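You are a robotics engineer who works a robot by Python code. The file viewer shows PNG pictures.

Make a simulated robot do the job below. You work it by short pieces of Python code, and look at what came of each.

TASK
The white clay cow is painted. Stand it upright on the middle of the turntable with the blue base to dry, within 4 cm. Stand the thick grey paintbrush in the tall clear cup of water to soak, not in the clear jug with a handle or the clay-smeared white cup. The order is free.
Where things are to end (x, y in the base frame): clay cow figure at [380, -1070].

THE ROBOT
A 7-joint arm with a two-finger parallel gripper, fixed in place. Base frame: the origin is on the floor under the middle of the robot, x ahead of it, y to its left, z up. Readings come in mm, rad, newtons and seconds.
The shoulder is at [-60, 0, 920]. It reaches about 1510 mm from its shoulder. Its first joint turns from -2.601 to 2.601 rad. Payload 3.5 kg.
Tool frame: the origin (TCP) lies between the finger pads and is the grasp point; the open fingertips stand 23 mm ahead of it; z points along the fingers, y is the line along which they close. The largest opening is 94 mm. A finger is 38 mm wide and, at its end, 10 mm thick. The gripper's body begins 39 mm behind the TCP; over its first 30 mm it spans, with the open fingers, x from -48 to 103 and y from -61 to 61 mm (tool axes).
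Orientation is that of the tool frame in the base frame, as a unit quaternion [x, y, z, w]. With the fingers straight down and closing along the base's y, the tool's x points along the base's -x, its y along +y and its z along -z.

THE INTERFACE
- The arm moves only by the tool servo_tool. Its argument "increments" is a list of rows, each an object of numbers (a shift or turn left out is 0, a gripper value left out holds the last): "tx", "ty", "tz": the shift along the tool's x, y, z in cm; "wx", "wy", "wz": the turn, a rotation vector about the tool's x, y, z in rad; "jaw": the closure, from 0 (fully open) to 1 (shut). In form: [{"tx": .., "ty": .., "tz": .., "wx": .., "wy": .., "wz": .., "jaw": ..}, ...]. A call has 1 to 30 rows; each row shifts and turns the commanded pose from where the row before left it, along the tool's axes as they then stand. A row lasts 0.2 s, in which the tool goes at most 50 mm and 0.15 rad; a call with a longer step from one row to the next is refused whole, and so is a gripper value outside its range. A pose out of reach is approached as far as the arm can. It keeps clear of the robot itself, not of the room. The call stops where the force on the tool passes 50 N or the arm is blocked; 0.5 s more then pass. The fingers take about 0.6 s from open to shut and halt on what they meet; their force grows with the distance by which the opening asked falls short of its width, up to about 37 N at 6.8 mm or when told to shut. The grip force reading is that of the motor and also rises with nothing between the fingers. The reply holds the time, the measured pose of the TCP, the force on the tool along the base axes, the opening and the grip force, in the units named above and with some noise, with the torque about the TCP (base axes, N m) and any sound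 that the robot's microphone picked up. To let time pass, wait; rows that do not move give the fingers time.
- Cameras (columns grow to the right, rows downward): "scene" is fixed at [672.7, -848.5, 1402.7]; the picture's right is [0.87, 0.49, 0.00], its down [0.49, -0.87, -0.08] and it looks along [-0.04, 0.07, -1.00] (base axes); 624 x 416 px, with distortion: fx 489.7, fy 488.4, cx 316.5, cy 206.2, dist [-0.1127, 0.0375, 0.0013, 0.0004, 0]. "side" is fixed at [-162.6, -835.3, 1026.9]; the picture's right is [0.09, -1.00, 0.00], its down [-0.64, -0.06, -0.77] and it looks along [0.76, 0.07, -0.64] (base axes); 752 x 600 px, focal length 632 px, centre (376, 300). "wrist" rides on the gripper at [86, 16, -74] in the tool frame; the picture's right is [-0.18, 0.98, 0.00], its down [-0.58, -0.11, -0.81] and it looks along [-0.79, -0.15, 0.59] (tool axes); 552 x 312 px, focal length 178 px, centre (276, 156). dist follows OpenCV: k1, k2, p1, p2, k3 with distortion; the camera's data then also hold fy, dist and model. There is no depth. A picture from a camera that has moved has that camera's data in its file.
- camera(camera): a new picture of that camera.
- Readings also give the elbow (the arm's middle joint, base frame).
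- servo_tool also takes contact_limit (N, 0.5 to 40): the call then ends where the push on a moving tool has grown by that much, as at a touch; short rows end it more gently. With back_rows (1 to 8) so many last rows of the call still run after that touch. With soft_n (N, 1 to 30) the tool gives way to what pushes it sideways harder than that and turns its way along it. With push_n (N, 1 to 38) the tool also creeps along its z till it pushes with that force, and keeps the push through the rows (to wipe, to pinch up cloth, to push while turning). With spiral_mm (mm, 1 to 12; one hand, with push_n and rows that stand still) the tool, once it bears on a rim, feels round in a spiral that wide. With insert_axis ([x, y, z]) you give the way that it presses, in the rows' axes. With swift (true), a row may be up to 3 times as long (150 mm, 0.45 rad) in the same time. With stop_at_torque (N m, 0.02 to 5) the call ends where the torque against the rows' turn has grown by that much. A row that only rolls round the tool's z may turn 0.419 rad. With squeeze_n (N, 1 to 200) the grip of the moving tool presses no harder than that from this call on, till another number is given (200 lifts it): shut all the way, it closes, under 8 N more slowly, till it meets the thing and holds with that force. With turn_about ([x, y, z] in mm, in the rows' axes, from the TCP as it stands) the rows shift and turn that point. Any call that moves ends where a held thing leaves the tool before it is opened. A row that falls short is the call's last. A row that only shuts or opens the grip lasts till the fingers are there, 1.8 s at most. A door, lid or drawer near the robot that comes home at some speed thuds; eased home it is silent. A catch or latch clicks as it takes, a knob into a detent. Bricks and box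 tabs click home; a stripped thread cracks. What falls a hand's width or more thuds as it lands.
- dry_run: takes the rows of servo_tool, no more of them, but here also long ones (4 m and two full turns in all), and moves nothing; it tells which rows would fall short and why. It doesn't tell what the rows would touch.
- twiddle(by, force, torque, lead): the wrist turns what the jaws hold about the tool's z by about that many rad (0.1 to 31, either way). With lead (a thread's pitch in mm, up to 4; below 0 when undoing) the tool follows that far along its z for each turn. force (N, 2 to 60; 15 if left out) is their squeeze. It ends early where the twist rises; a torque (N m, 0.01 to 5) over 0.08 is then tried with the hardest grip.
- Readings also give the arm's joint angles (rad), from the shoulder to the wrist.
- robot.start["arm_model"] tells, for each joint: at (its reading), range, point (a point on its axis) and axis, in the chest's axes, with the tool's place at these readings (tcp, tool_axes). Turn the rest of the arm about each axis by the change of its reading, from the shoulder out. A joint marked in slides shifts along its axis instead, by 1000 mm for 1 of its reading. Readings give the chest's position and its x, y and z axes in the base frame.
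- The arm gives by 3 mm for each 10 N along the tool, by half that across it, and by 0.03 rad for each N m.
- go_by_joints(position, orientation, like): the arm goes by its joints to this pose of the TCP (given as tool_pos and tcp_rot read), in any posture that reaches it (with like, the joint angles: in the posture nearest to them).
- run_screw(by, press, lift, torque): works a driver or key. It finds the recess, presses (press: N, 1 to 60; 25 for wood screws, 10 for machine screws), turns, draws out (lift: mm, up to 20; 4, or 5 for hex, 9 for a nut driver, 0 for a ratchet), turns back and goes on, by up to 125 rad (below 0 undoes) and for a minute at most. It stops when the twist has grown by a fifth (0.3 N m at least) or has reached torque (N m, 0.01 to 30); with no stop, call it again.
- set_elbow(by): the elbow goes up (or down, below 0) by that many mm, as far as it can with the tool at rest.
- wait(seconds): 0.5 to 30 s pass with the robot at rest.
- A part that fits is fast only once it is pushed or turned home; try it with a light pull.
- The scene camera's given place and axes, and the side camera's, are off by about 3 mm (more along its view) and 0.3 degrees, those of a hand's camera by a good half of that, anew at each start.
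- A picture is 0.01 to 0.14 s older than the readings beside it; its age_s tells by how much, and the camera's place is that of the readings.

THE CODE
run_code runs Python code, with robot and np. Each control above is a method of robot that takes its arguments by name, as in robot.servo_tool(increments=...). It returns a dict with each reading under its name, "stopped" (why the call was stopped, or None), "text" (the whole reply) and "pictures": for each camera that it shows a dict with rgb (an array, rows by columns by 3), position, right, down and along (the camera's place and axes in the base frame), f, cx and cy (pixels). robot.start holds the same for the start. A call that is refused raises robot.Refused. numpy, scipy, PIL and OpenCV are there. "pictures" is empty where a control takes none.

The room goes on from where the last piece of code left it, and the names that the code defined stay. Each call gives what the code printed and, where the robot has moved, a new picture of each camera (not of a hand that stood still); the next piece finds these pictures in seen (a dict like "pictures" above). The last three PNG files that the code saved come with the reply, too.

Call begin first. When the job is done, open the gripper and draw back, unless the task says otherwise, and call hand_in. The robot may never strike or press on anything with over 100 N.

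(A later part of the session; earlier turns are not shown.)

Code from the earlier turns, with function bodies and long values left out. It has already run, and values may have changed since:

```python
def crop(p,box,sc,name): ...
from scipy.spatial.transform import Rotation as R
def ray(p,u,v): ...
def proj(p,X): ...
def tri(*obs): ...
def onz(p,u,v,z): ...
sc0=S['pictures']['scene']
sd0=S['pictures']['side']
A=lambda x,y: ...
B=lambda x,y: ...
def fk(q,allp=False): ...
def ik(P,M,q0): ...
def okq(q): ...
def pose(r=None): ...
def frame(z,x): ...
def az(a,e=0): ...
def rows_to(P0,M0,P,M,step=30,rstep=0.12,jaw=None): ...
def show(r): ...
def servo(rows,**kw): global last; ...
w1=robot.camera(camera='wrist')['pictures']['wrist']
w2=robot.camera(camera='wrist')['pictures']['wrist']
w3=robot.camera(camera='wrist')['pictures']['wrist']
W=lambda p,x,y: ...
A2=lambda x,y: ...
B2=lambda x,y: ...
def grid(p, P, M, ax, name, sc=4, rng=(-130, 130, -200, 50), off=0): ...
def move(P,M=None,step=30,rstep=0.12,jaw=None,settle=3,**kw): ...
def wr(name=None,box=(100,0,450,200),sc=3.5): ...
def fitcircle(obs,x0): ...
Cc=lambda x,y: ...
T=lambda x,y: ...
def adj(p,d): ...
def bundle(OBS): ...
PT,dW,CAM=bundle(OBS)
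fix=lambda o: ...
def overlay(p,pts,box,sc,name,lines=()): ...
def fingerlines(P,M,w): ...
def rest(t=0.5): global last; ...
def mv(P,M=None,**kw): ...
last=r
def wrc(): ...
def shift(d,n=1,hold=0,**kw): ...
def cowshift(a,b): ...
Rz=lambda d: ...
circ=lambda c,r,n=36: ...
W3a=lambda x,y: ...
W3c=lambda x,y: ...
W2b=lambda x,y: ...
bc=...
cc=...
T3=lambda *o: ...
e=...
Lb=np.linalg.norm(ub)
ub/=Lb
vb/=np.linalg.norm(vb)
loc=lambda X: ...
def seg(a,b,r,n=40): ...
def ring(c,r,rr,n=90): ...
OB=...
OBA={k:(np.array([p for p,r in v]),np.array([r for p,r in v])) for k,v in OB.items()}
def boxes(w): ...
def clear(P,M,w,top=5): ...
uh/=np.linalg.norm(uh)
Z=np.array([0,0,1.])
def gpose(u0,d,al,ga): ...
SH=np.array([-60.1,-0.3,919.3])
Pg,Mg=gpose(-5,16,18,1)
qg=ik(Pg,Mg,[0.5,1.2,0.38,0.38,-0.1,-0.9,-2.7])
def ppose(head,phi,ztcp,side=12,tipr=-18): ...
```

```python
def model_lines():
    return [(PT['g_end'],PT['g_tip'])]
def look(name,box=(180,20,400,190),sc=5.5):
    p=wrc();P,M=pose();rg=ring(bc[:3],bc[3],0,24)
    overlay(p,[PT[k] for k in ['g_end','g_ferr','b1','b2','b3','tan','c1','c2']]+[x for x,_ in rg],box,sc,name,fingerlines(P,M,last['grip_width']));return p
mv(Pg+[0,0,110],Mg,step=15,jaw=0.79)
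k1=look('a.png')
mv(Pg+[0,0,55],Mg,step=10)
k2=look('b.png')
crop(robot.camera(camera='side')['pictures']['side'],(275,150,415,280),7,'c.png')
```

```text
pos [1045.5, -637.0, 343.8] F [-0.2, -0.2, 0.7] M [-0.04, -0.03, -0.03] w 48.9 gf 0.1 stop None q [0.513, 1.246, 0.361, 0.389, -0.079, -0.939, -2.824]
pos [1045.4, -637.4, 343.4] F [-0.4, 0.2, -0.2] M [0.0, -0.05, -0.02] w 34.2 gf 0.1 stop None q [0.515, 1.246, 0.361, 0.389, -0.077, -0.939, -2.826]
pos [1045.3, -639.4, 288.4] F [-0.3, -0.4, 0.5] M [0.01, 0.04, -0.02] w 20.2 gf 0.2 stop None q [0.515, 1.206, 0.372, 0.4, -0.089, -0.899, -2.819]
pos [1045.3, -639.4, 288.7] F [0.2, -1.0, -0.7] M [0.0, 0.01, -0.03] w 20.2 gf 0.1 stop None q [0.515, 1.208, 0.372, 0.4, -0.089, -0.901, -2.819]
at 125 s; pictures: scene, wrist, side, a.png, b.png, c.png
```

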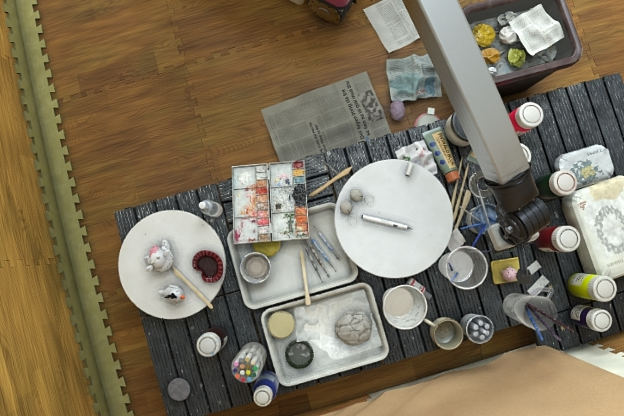

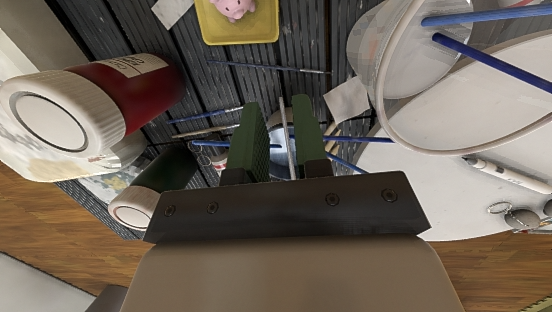

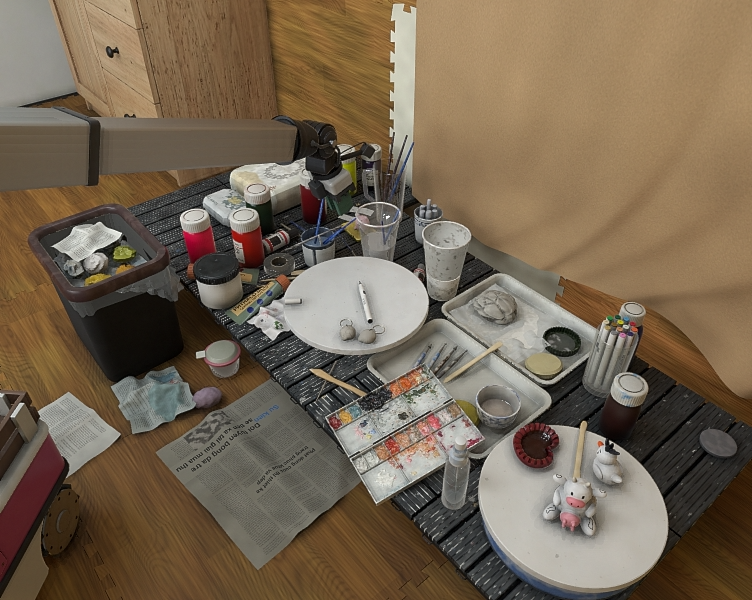

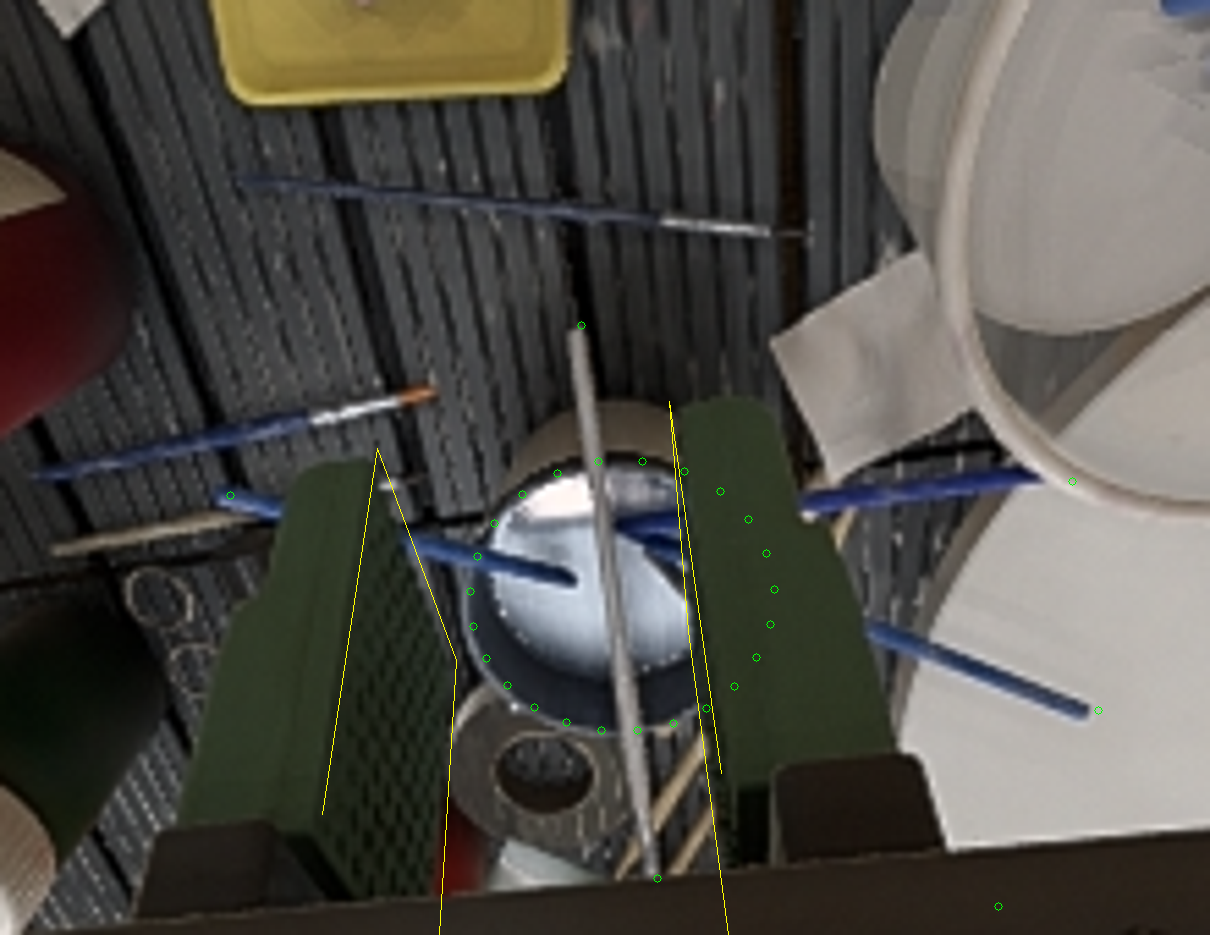

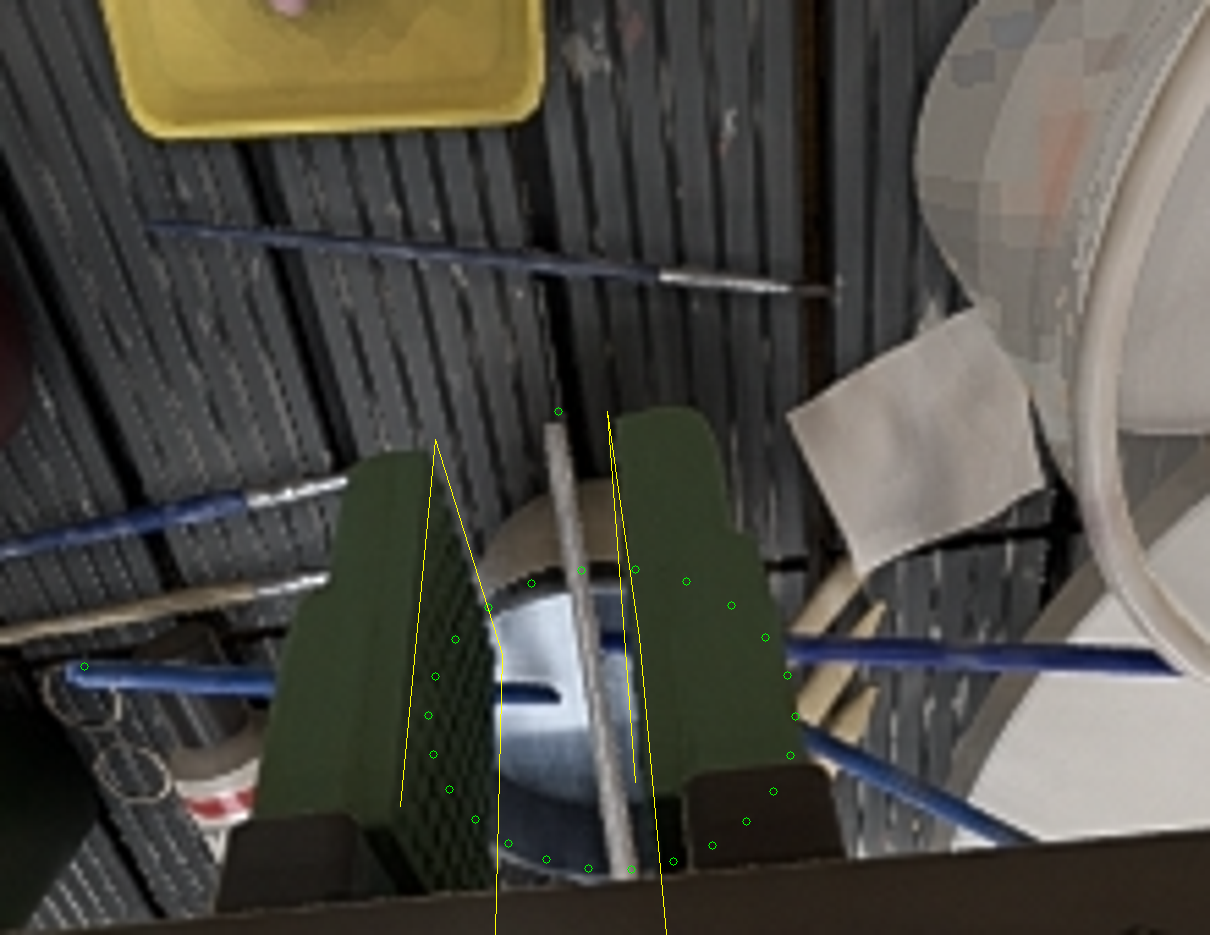

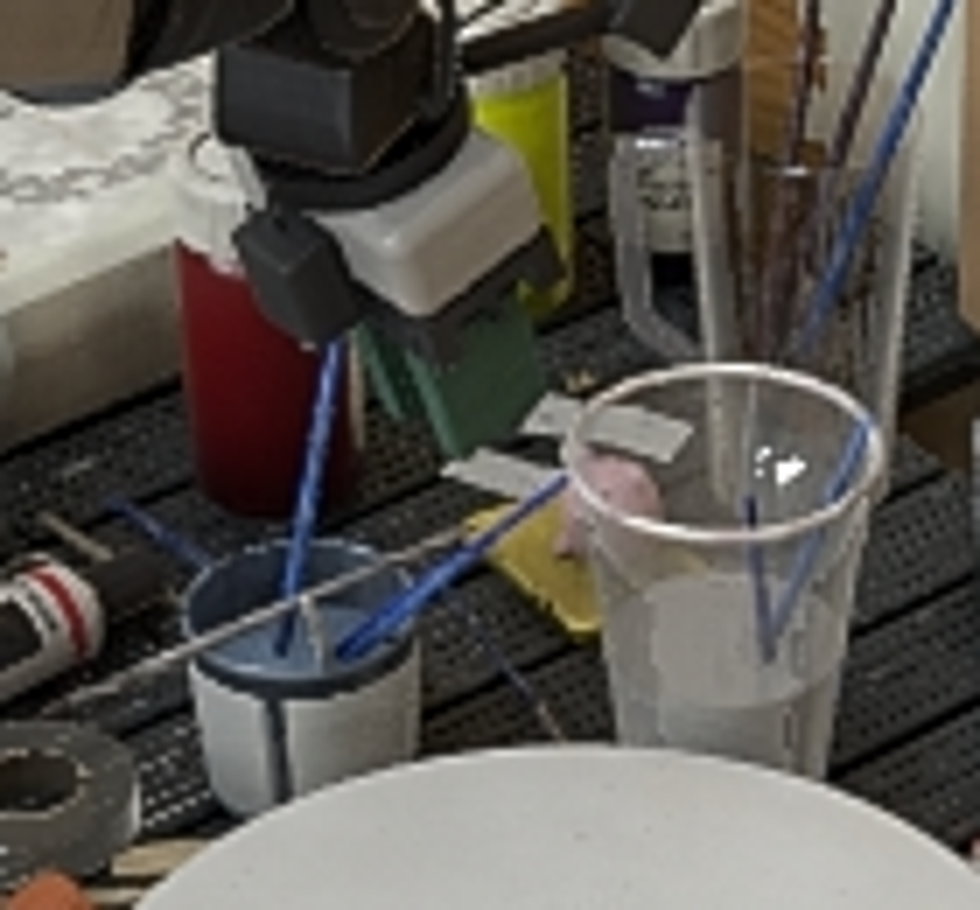

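```python
Pg2=Pg-1.5*uh+0.8*vb
mv(Pg2+[0,0,28],Mg,step=7,contact_limit=3)
k3=look('a.png')
mv(Pg2+[0,0,10],Mg,step=4,contact_limit=3)
k4=look('b.png');P,M=pose();print(loc(P),clear(P,M,20))
crop(robot.camera(camera='side')['pictures']['side'],(275,170,415,280),7,'c.png')
```

```text
pos [1045.5, -638.7, 257.7] F [-0.2, -0.6, 0.1] M [-0.01, -0.01, -0.01] w 20.2 gf 0.1 stop None q [0.513, 1.185, 0.377, 0.405, -0.091, -0.878, -2.815]
pos [1045.4, -638.7, 258.1] F [-0.2, 0.4, 0.1] M [0.02, -0.04, -0.01] w 20.2 gf 0.0 stop None q [0.513, 1.185, 0.377, 0.405, -0.091, -0.88, -2.815]
pos [1045.7, -637.5, 244.6] F [1.0, 0.2, -0.2] M [0.02, -0.02, -0.01] w 20.2 gf 0.1 stop None q [0.511, 1.175, 0.379, 0.407, -0.101, -0.874, -2.808]
pos [1045.7, -637.4, 244.9] F [0.5, -0.4, -0.7] M [-0.03, -0.02, -0.01] w 20.2 gf 0.2 stop None q [0.511, 1.175, 0.379, 0.407, -0.099, -0.874, -2.808]
[-11.4   0.5 244.9] [(8.0, 'blue', 't+'), (8.2, 'blue', 't-'), (9.2, 'clear', 'body'), (11.9, 'b3', 'f-'), (12.3, 'b3', 'body')]
at 128 s; pictures: scene, wrist, side, a.png, b.png, c.png
```

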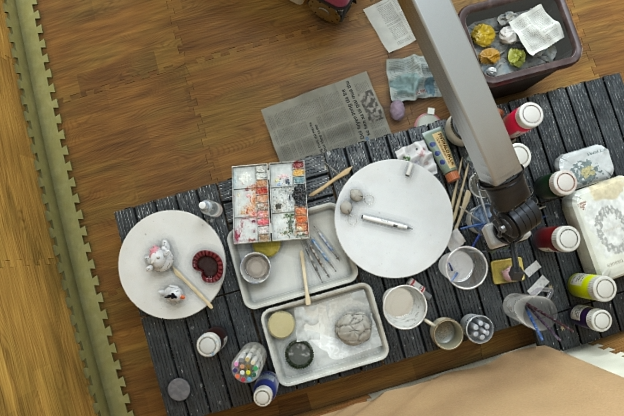

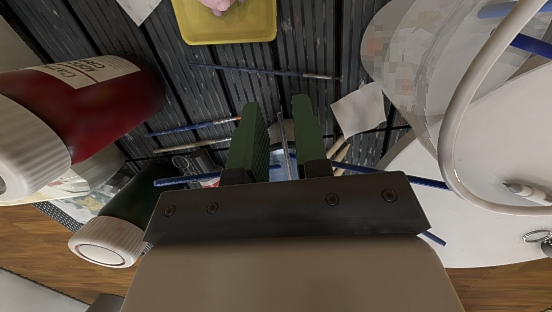

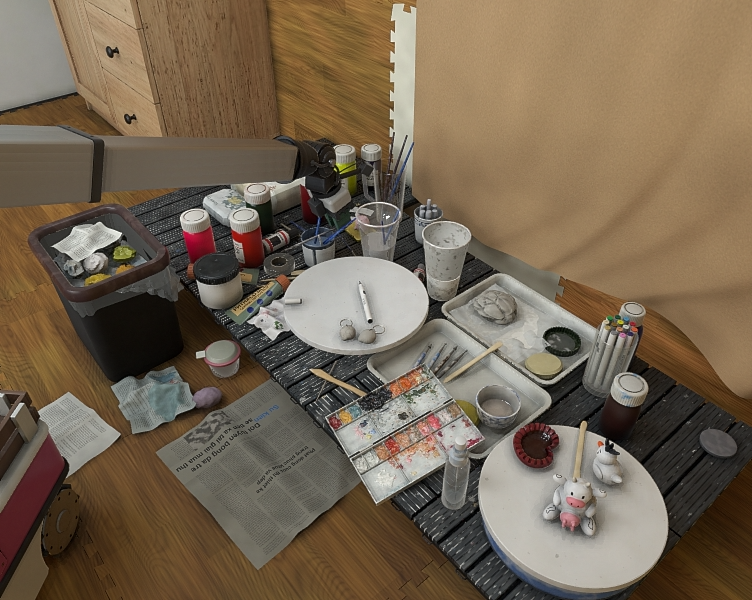

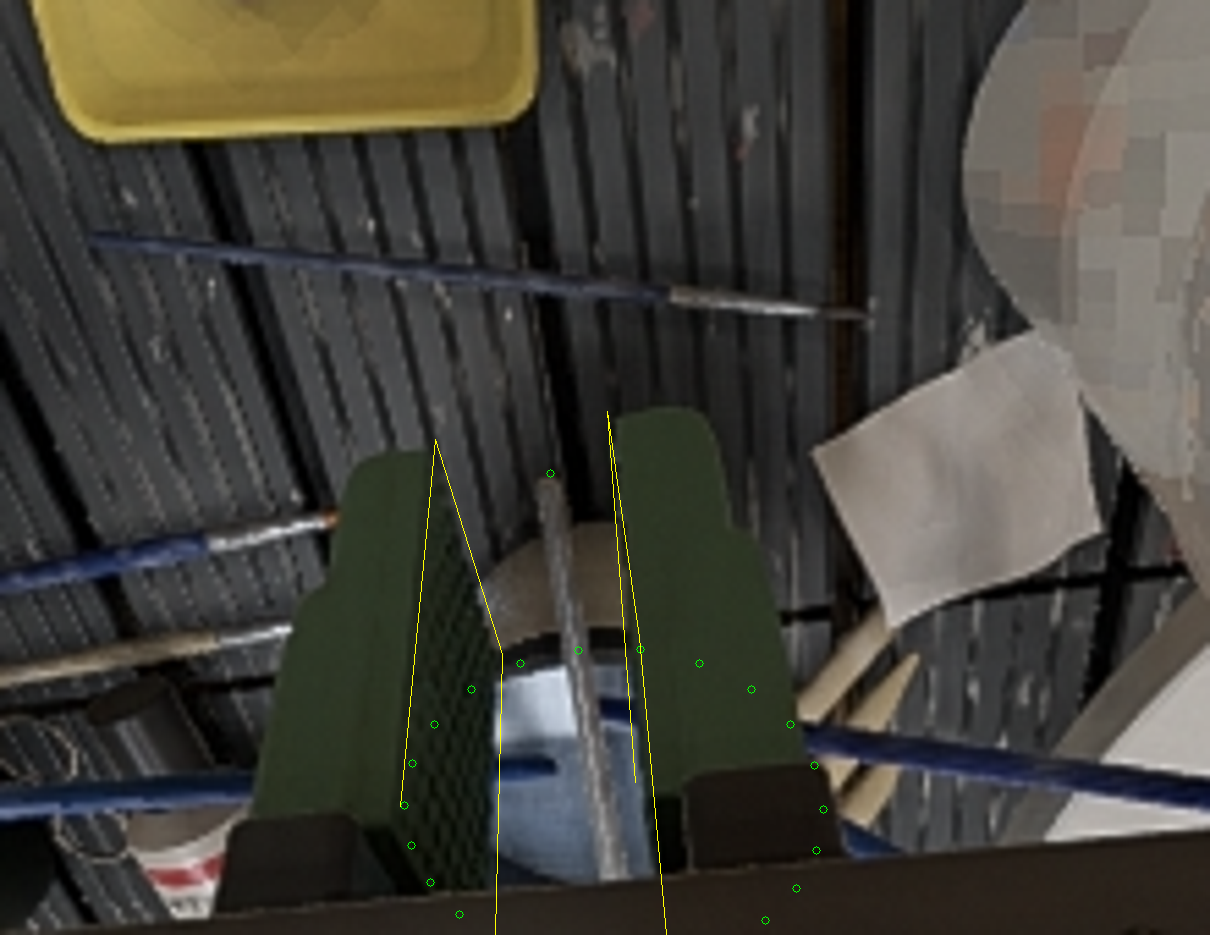

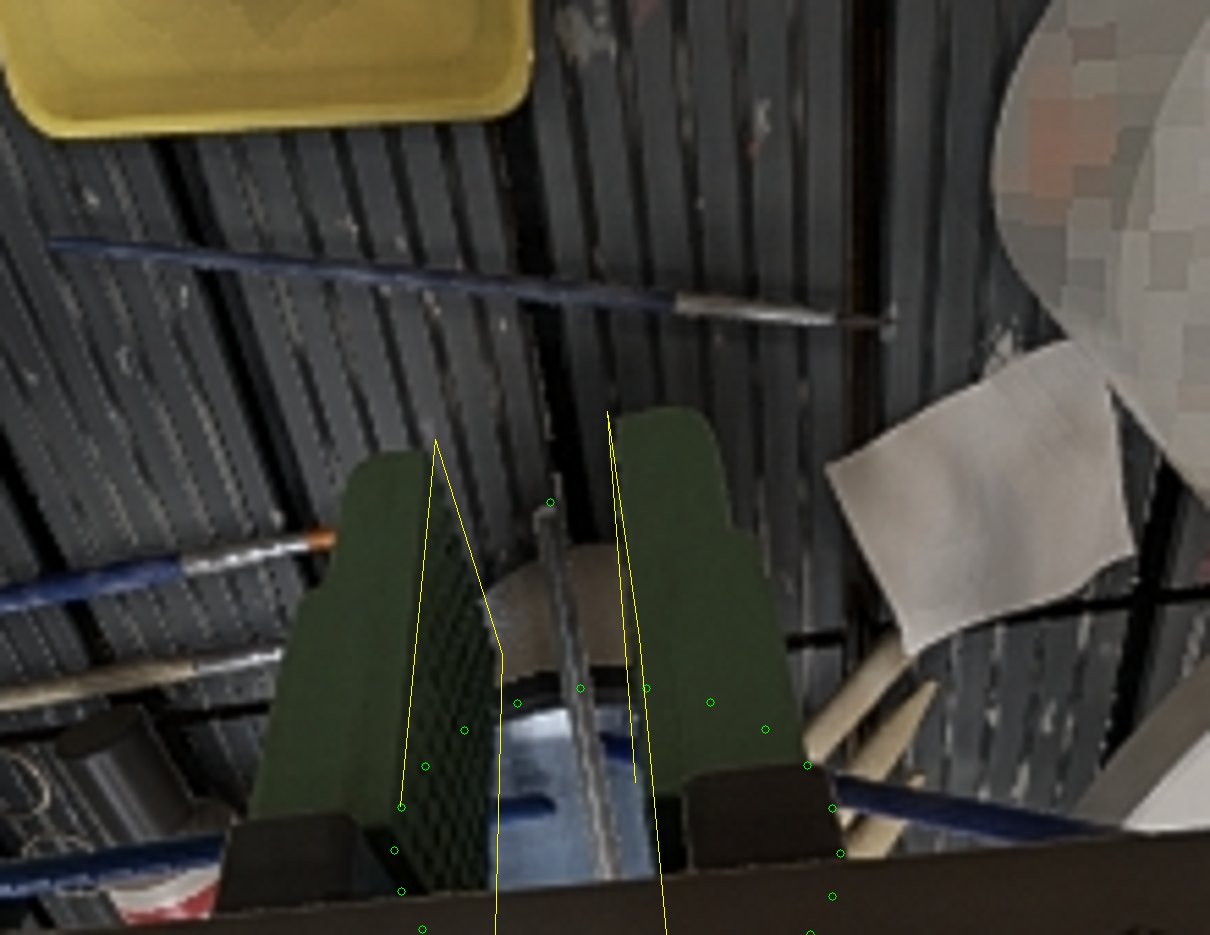

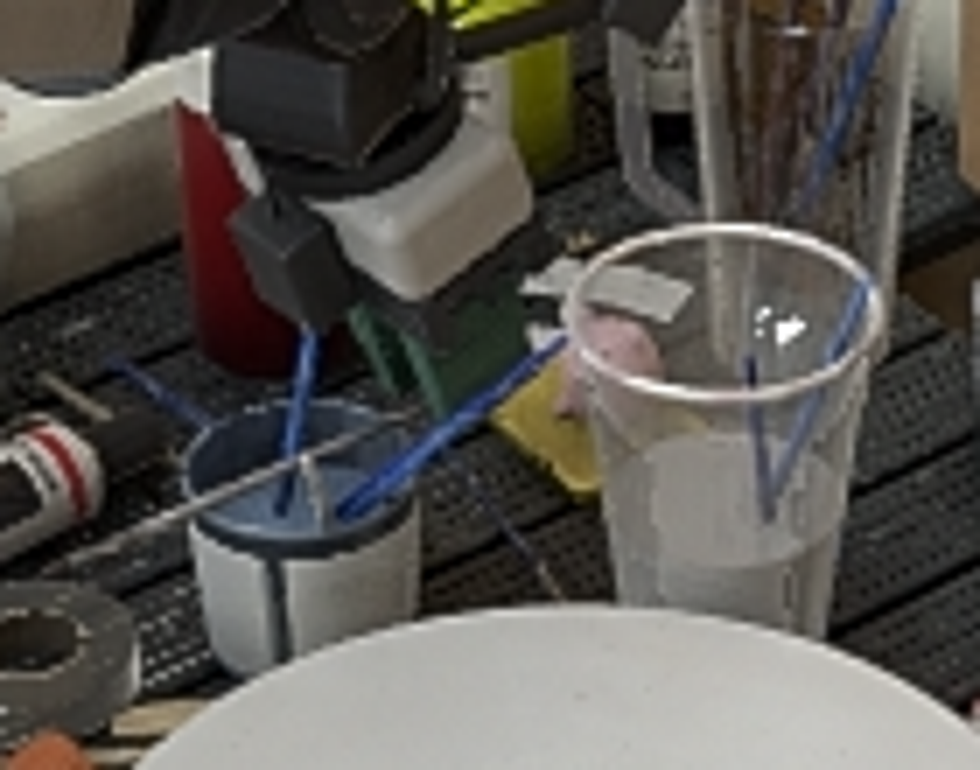

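```python
mv(Pg2+[0,0,0.5],Mg,step=3,contact_limit=3)
k5=look('a.png');P,M=pose();print(loc(P),clear(P,M,20),M.T@(PT['g_end']-P),M.T@(PT['g_end']-25*ub-P))
K=lambda p,x,y:(p,180+x/5.5-.5,20+y/5.5-.5)
print(tri(K(k1,575,333),K(k2,554,426),K(k3,547,484),K(k4,545,513),fix(B2(700,362)),fix(A2(441,768))))
crop(robot.camera(camera='side')['pictures']['side'],(275,170,415,280),7,'c.png')
```

```text
pos [1045.7, -637.0, 232.6] F [0.0, 0.2, -0.4] M [-0.01, -0.02, 0.0] w 20.2 gf 0.2 stop None q [0.513, 1.168, 0.382, 0.408, -0.091, -0.862, -2.813]
pos [1045.7, -637.0, 232.7] F [-0.3, 0.6, -0.4] M [0.01, 0.0, -0.01] w 20.2 gf 0.1 stop None q [0.513, 1.168, 0.382, 0.408, -0.091, -0.862, -2.813]
[-11.6   0.8 232.7] [(4.2, 'blue', 't+'), (4.4, 'blue', 't-'), (5.9, 'b3', 'body'), (8.0, 'b2', 'body'), (8.4, 'blue', 'f+')] [ 6.4  1.1 17.6] [-17.3   1.    9.8]
(array([1052.8, -644.8,  218.7]), [1.2, 1.3, 0.4, 0.4, 1.5, 1.7])
at 130 s; pictures: scene, wrist, side, a.png, c.png
```

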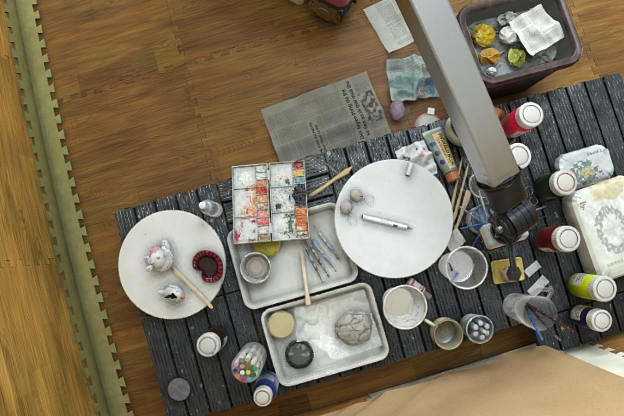

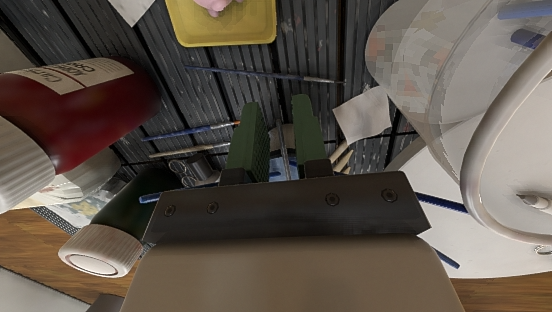

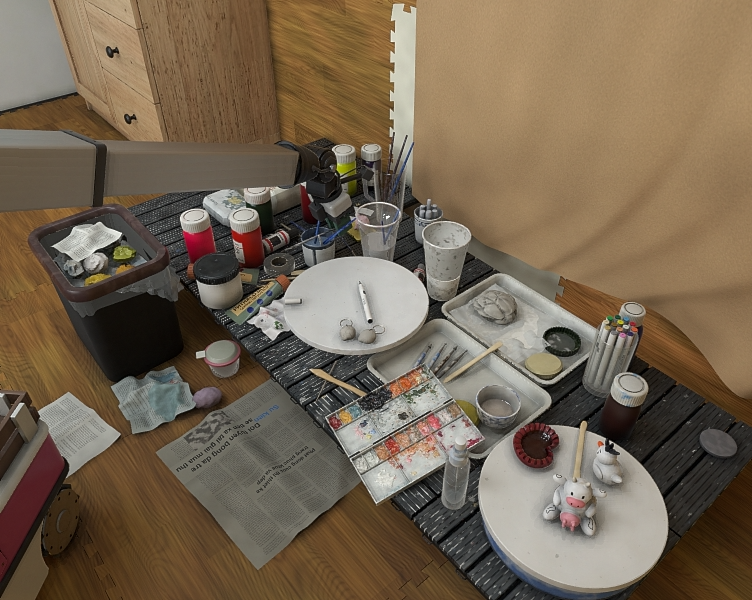

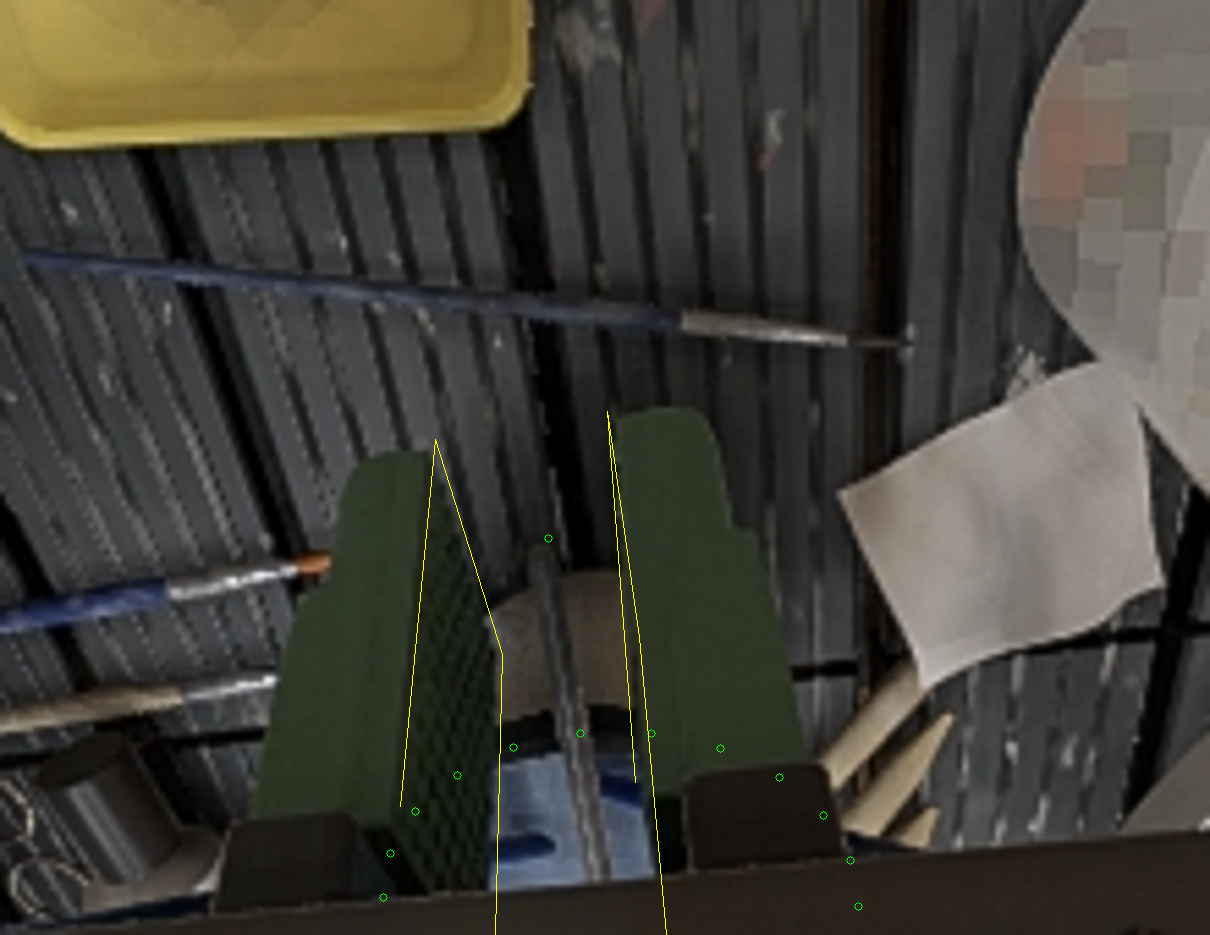

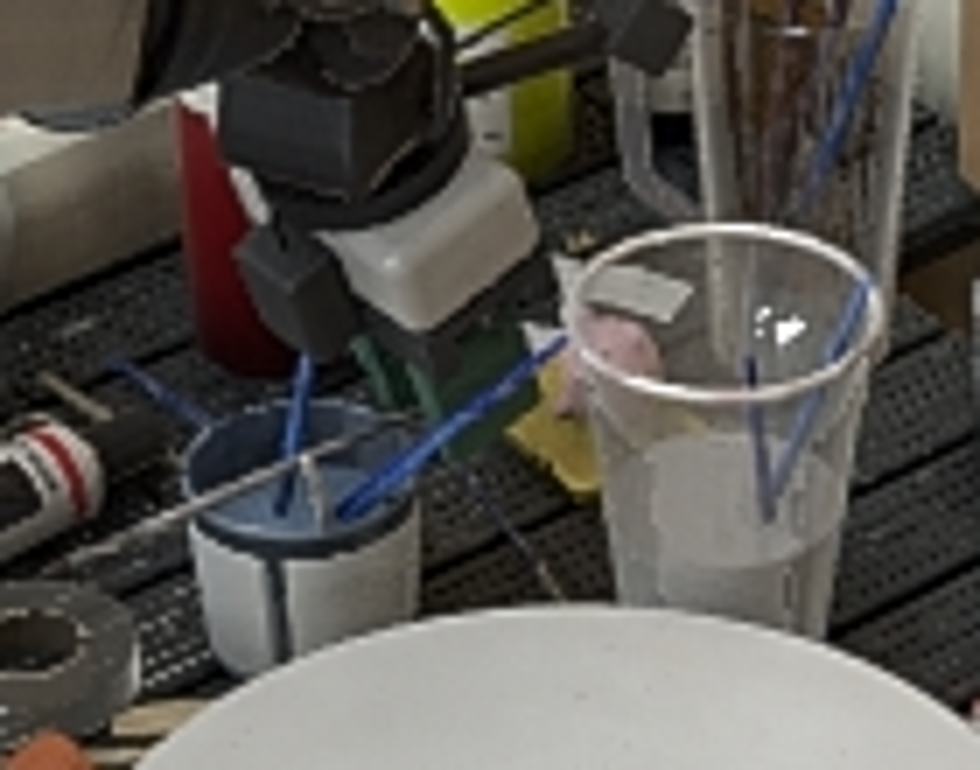

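```python
servo([dict(jaw=0.83),dict(jaw=0.87),dict(jaw=0.9),dict(jaw=0.93),dict(jaw=0.96),dict(jaw=1.0),dict(tx=0.),dict(tx=0.)],squeeze_n=20)
rest(1.5)
Pb,Mb=pose();tip_t=Mb.T@(PT['g_tip']-Pb);end_t=Mb.T@(PT['g_end']-Pb)
crop(robot.camera(camera='side')['pictures']['side'],(265,170,405,280),7,'b.png')
shift([0,0,12],6,1);rest()
k6=look('a.png');P,M=pose()
d=dict(CAM[id(sd0)],rgb=robot.camera(camera='side')['pictures']['side']['rgb'])
overlay(d,[P+M@tip_t,P+M@(0.7*tip_t+0.3*end_t),P+M@(0.4*tip_t+0.6*end_t)],(265,170,405,280),7,'c.png')
```

```text
pos [1045.8, -636.7, 233.0] F [0.1, 0.1, 0.3] M [0.0, 0.04, 0.01] w 2.5 gf 23.0 stop None q [0.513, 1.168, 0.382, 0.408, -0.093, -0.857, -2.812]
pos [1045.8, -636.7, 233.0] F [-0.1, 0.2, 0.6] M [-0.03, 0.0, 0.01] w 2.5 gf 23.1 stop None q [0.513, 1.168, 0.382, 0.408, -0.091, -0.857, -2.812]
pos [1046.1, -636.1, 243.6] F [0.0, 0.2, 1.2] M [0.02, -0.02, 0.0] w 2.5 gf 22.0 stop None q [0.513, 1.175, 0.38, 0.405, -0.091, -0.866, -2.813]
pos [1046.1, -636.2, 243.5] F [-0.1, -0.2, 0.0] M [0.0, -0.04, 0.0] w 2.5 gf 22.4 stop None q [0.513, 1.175, 0.38, 0.405, -0.091, -0.866, -2.813]
at 136 s; pictures: scene, wrist, side, b.png, a.png, c.png
```

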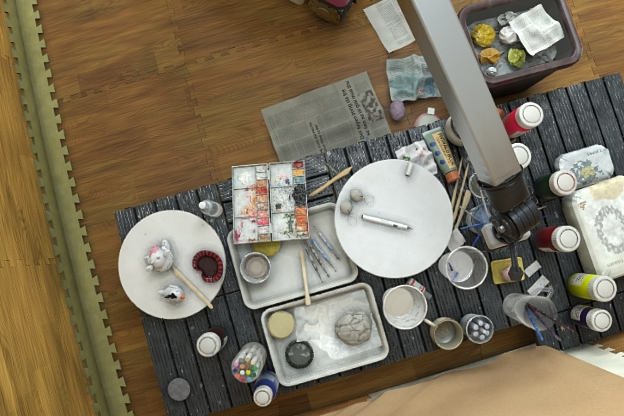

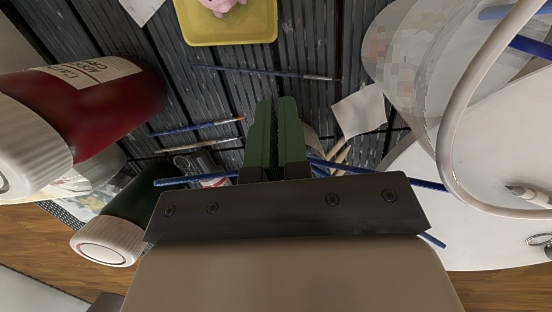

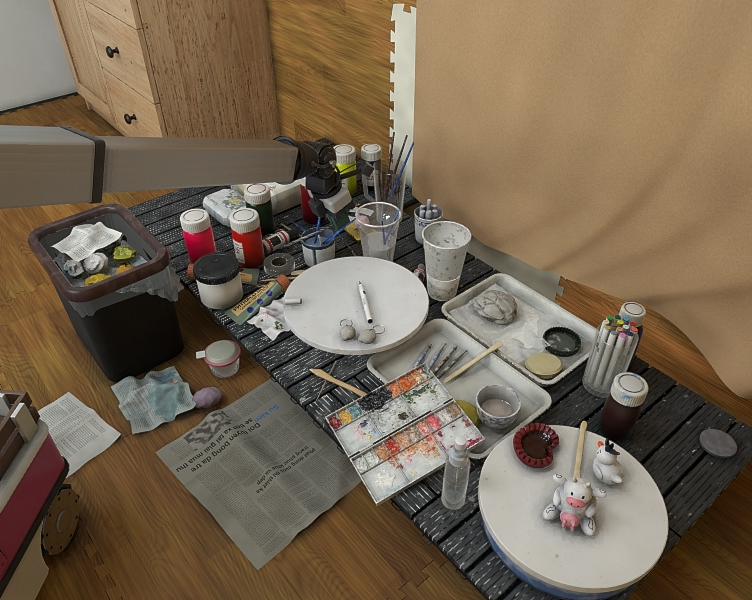

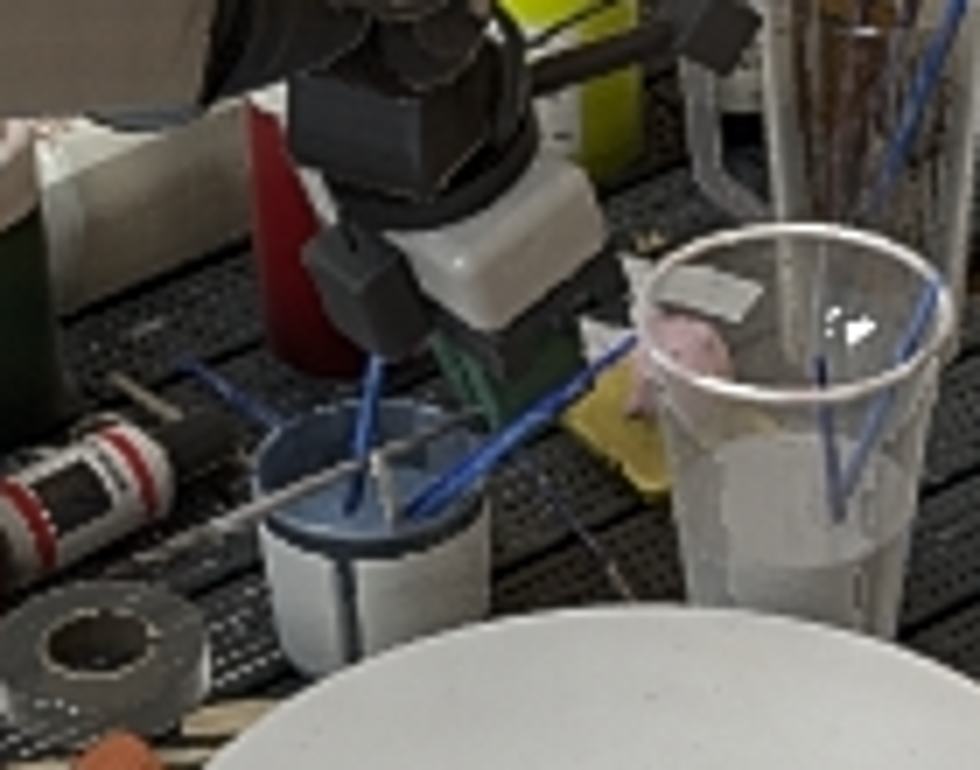

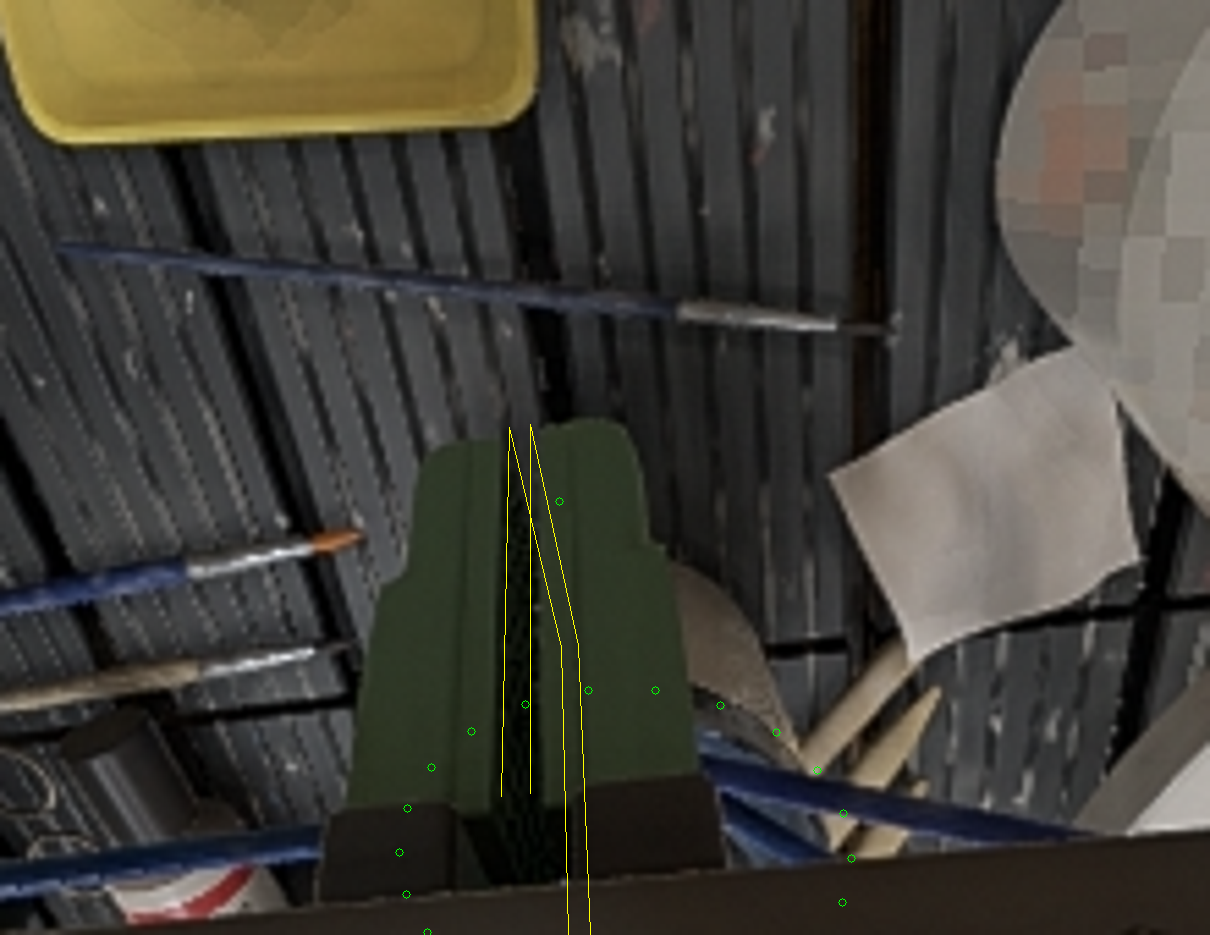

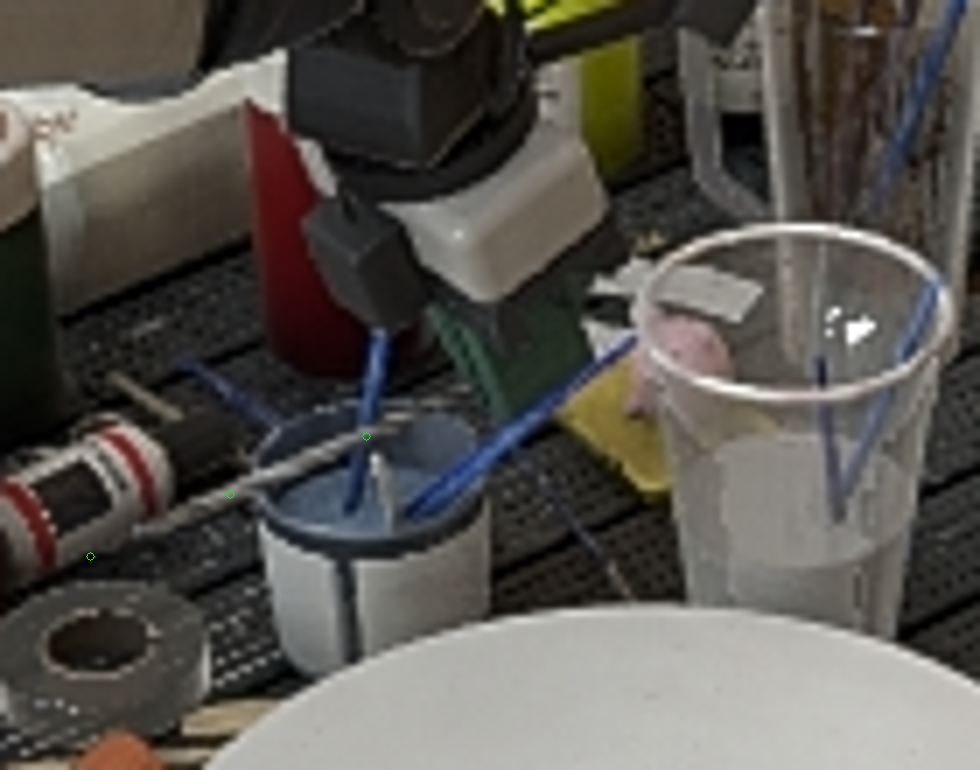

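```python
P,M=pose()
mv(P+[0,0,70],Mb,step=7)
mv([1035,-640,420],Mb,step=14)
P,M=pose()
def sidepic(name,box,sc,marks=True):
    P,M=pose();d=dict(CAM[id(sd0)],rgb=robot.camera(camera='side')['pictures']['side']['rgb'])
    overlay(d,[P+M@(t*tip_t+(1-t)*end_t) for t in (1,0.7,0.4)] if marks else [],box,sc,name);return d
def scenepic(name,box,sc,marks=True):
    P,M=pose();d=dict(CAM[id(sc0)],rgb=robot.camera(camera='scene')['pictures']['scene']['rgb'])
    overlay(d,[P+M@(t*tip_t+(1-t)*end_t) for t in (1,0.7,0.4)] if marks else [],box,sc,name);return d
sidepic('a.png',(250,100,420,280),5.5)
print(tip_t,end_t)
HEAD=-60
WP=[(np.array([1025,-690,470.]),frame(az(HEAD,-66),Z)),(np.array([1010,-730,510.]),frame(az(HEAD,-40),Z)),(np.array([1005,-742,515.]),frame(az(HEAD,5),Z))]
rows=[];Pc,Mc_=P,M;q=last['joint angles']
for Pn,Mn in WP:
    rs=rows_to(Pc,Mc_,Pn,Mn,20,0.07);rows+=rs
    for r_ in rs:
        Pc=Pc+Mc_@np.array([r_['tx'],r_['ty'],r_['tz']])*10;Mc_=Mc_@R.from_rotvec([r_['wx'],r_['wy'],r_['wz']]).as_matrix()
        q=ik(Pc,Mc_,q);print(q.round(2).tolist(),okq(q),Pc+Mc_@tip_t)
print(len(rows),robot.dry_run(increments=rows[:30])['text'])
```

```text
pos [1045.8, -635.4, 314.9] F [-0.2, 0.2, -0.3] M [-0.01, 0.0, 0.0] w 2.5 gf 22.4 stop None q [0.513, 1.225, 0.368, 0.393, -0.087, -0.916, -2.819]
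pos [1045.9, -635.6, 315.4] F [0.4, 0.3, 0.7] M [-0.01, 0.01, -0.01] w 2.5 gf 22.5 stop None q [0.513, 1.225, 0.368, 0.393, -0.087, -0.916, -2.819]
pos [1034.5, -640.7, 418.4] F [0.7, -0.2, -0.6] M [0.01, -0.01, -0.03] w 2.5 gf 22.3 stop None q [0.52, 1.3, 0.349, 0.374, -0.08, -0.99, -2.836]
pos [1034.6, -640.9, 418.3] F [0.3, 0.8, 0.3] M [0.03, -0.04, 0.02] w 2.5 gf 22.7 stop None q [0.522, 1.3, 0.349, 0.374, -0.08, -0.99, -2.836]
[-159.1    1.2  -37.1] [ 6.4  1.4 18. ]
[0.53, 1.31, 0.36, 0.36, -0.12, -0.98, -2.76] True [ 924.8 -531.5  412.9]
[0.53, 1.32, 0.36, 0.36, -0.16, -0.98, -2.69] True [ 930.7 -537.5  421.7]
[0.54, 1.33, 0.36, 0.36, -0.2, -0.98, -2.61] True [ 937.  -544.2  430.5]
[0.54, 1.34, 0.36, 0.36, -0.24, -0.98, -2.54] True [ 943.8 -551.6  439.2]
[0.54, 1.34, 0.36, 0.36, -0.29, -0.93, -2.51] True [ 942.8 -559.4  434.6]
[0.54, 1.33, 0.35, 0.35, -0.34, -0.87, -2.48] True [ 942.1 -567.7  430.2]
[0.54, 1.33, 0.35, 0.35, -0.39, -0.82, -2.44] True [ 941.8 -576.5  425.9]
[0.54, 1.33, 0.35, 0.35, -0.45, -0.77, -2.4] True [ 941.8 -586.   422. ]
[0.55, 1.33, 0.34, 0.34, -0.52, -0.72, -2.35] True [ 942.1 -595.9  418.3]
[0.55, 1.33, 0.34, 0.34, -0.59, -0.67, -2.3] True [ 942.7 -606.4  415. ]
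[0.55, 1.32, 0.34, 0.34, -0.67, -0.63, -2.23] True [ 943.6 -617.4  412. ]
[0.55, 1.31, 0.34, 0.34, -0.78, -0.58, -2.14] True [ 946.5 -624.2  404.1]
[0.55, 1.31, 0.33, 0.33, -0.89, -0.55, -2.04] True [ 949.7 -631.4  396.6]
[0.54, 1.3, 0.33, 0.33, -1.03, -0.52, -1.92] True [ 953.2 -639.1  389.6]
[0.54, 1.29, 0.33, 0.33, -1.17, -0.49, -1.79] True [ 956.9 -647.2  383.2]
[0.54, 1.28, 0.33, 0.33, -1.32, -0.48, -1.65] True [ 960.8 -655.7  377.3]
[0.54, 1.27, 0.33, 0.33, -1.48, -0.48, -1.51] True [ 964.8 -664.5  371.9]
[0.54, 1.26, 0.33, 0.33, -1.64, -0.49, -1.36] True [ 969.1 -673.6  367.2]
[0.54, 1.25, 0.33, 0.33, -1.78, -0.51, -1.23] True [ 973.5 -683.   363.1]
[0.54, 1.25, 0.33, 0.33, -1.92, -0.54, -1.11] True [ 978.1 -692.6  359.6]
[0.54, 1.24, 0.34, 0.34, -2.04, -0.57, -1.0] True [ 982.8 -702.4  356.8]
[0.54, 1.23, 0.34, 0.34, -2.15, -0.61, -0.91] True [ 987.6 -712.4  354.7]
[0.54, 1.22, 0.34, 0.34, -2.24, -0.66, -0.83] True [ 992.4 -722.6  353.3]
23 every row is in reach
at 141 s; pictures: scene, wrist, side, a.png
```

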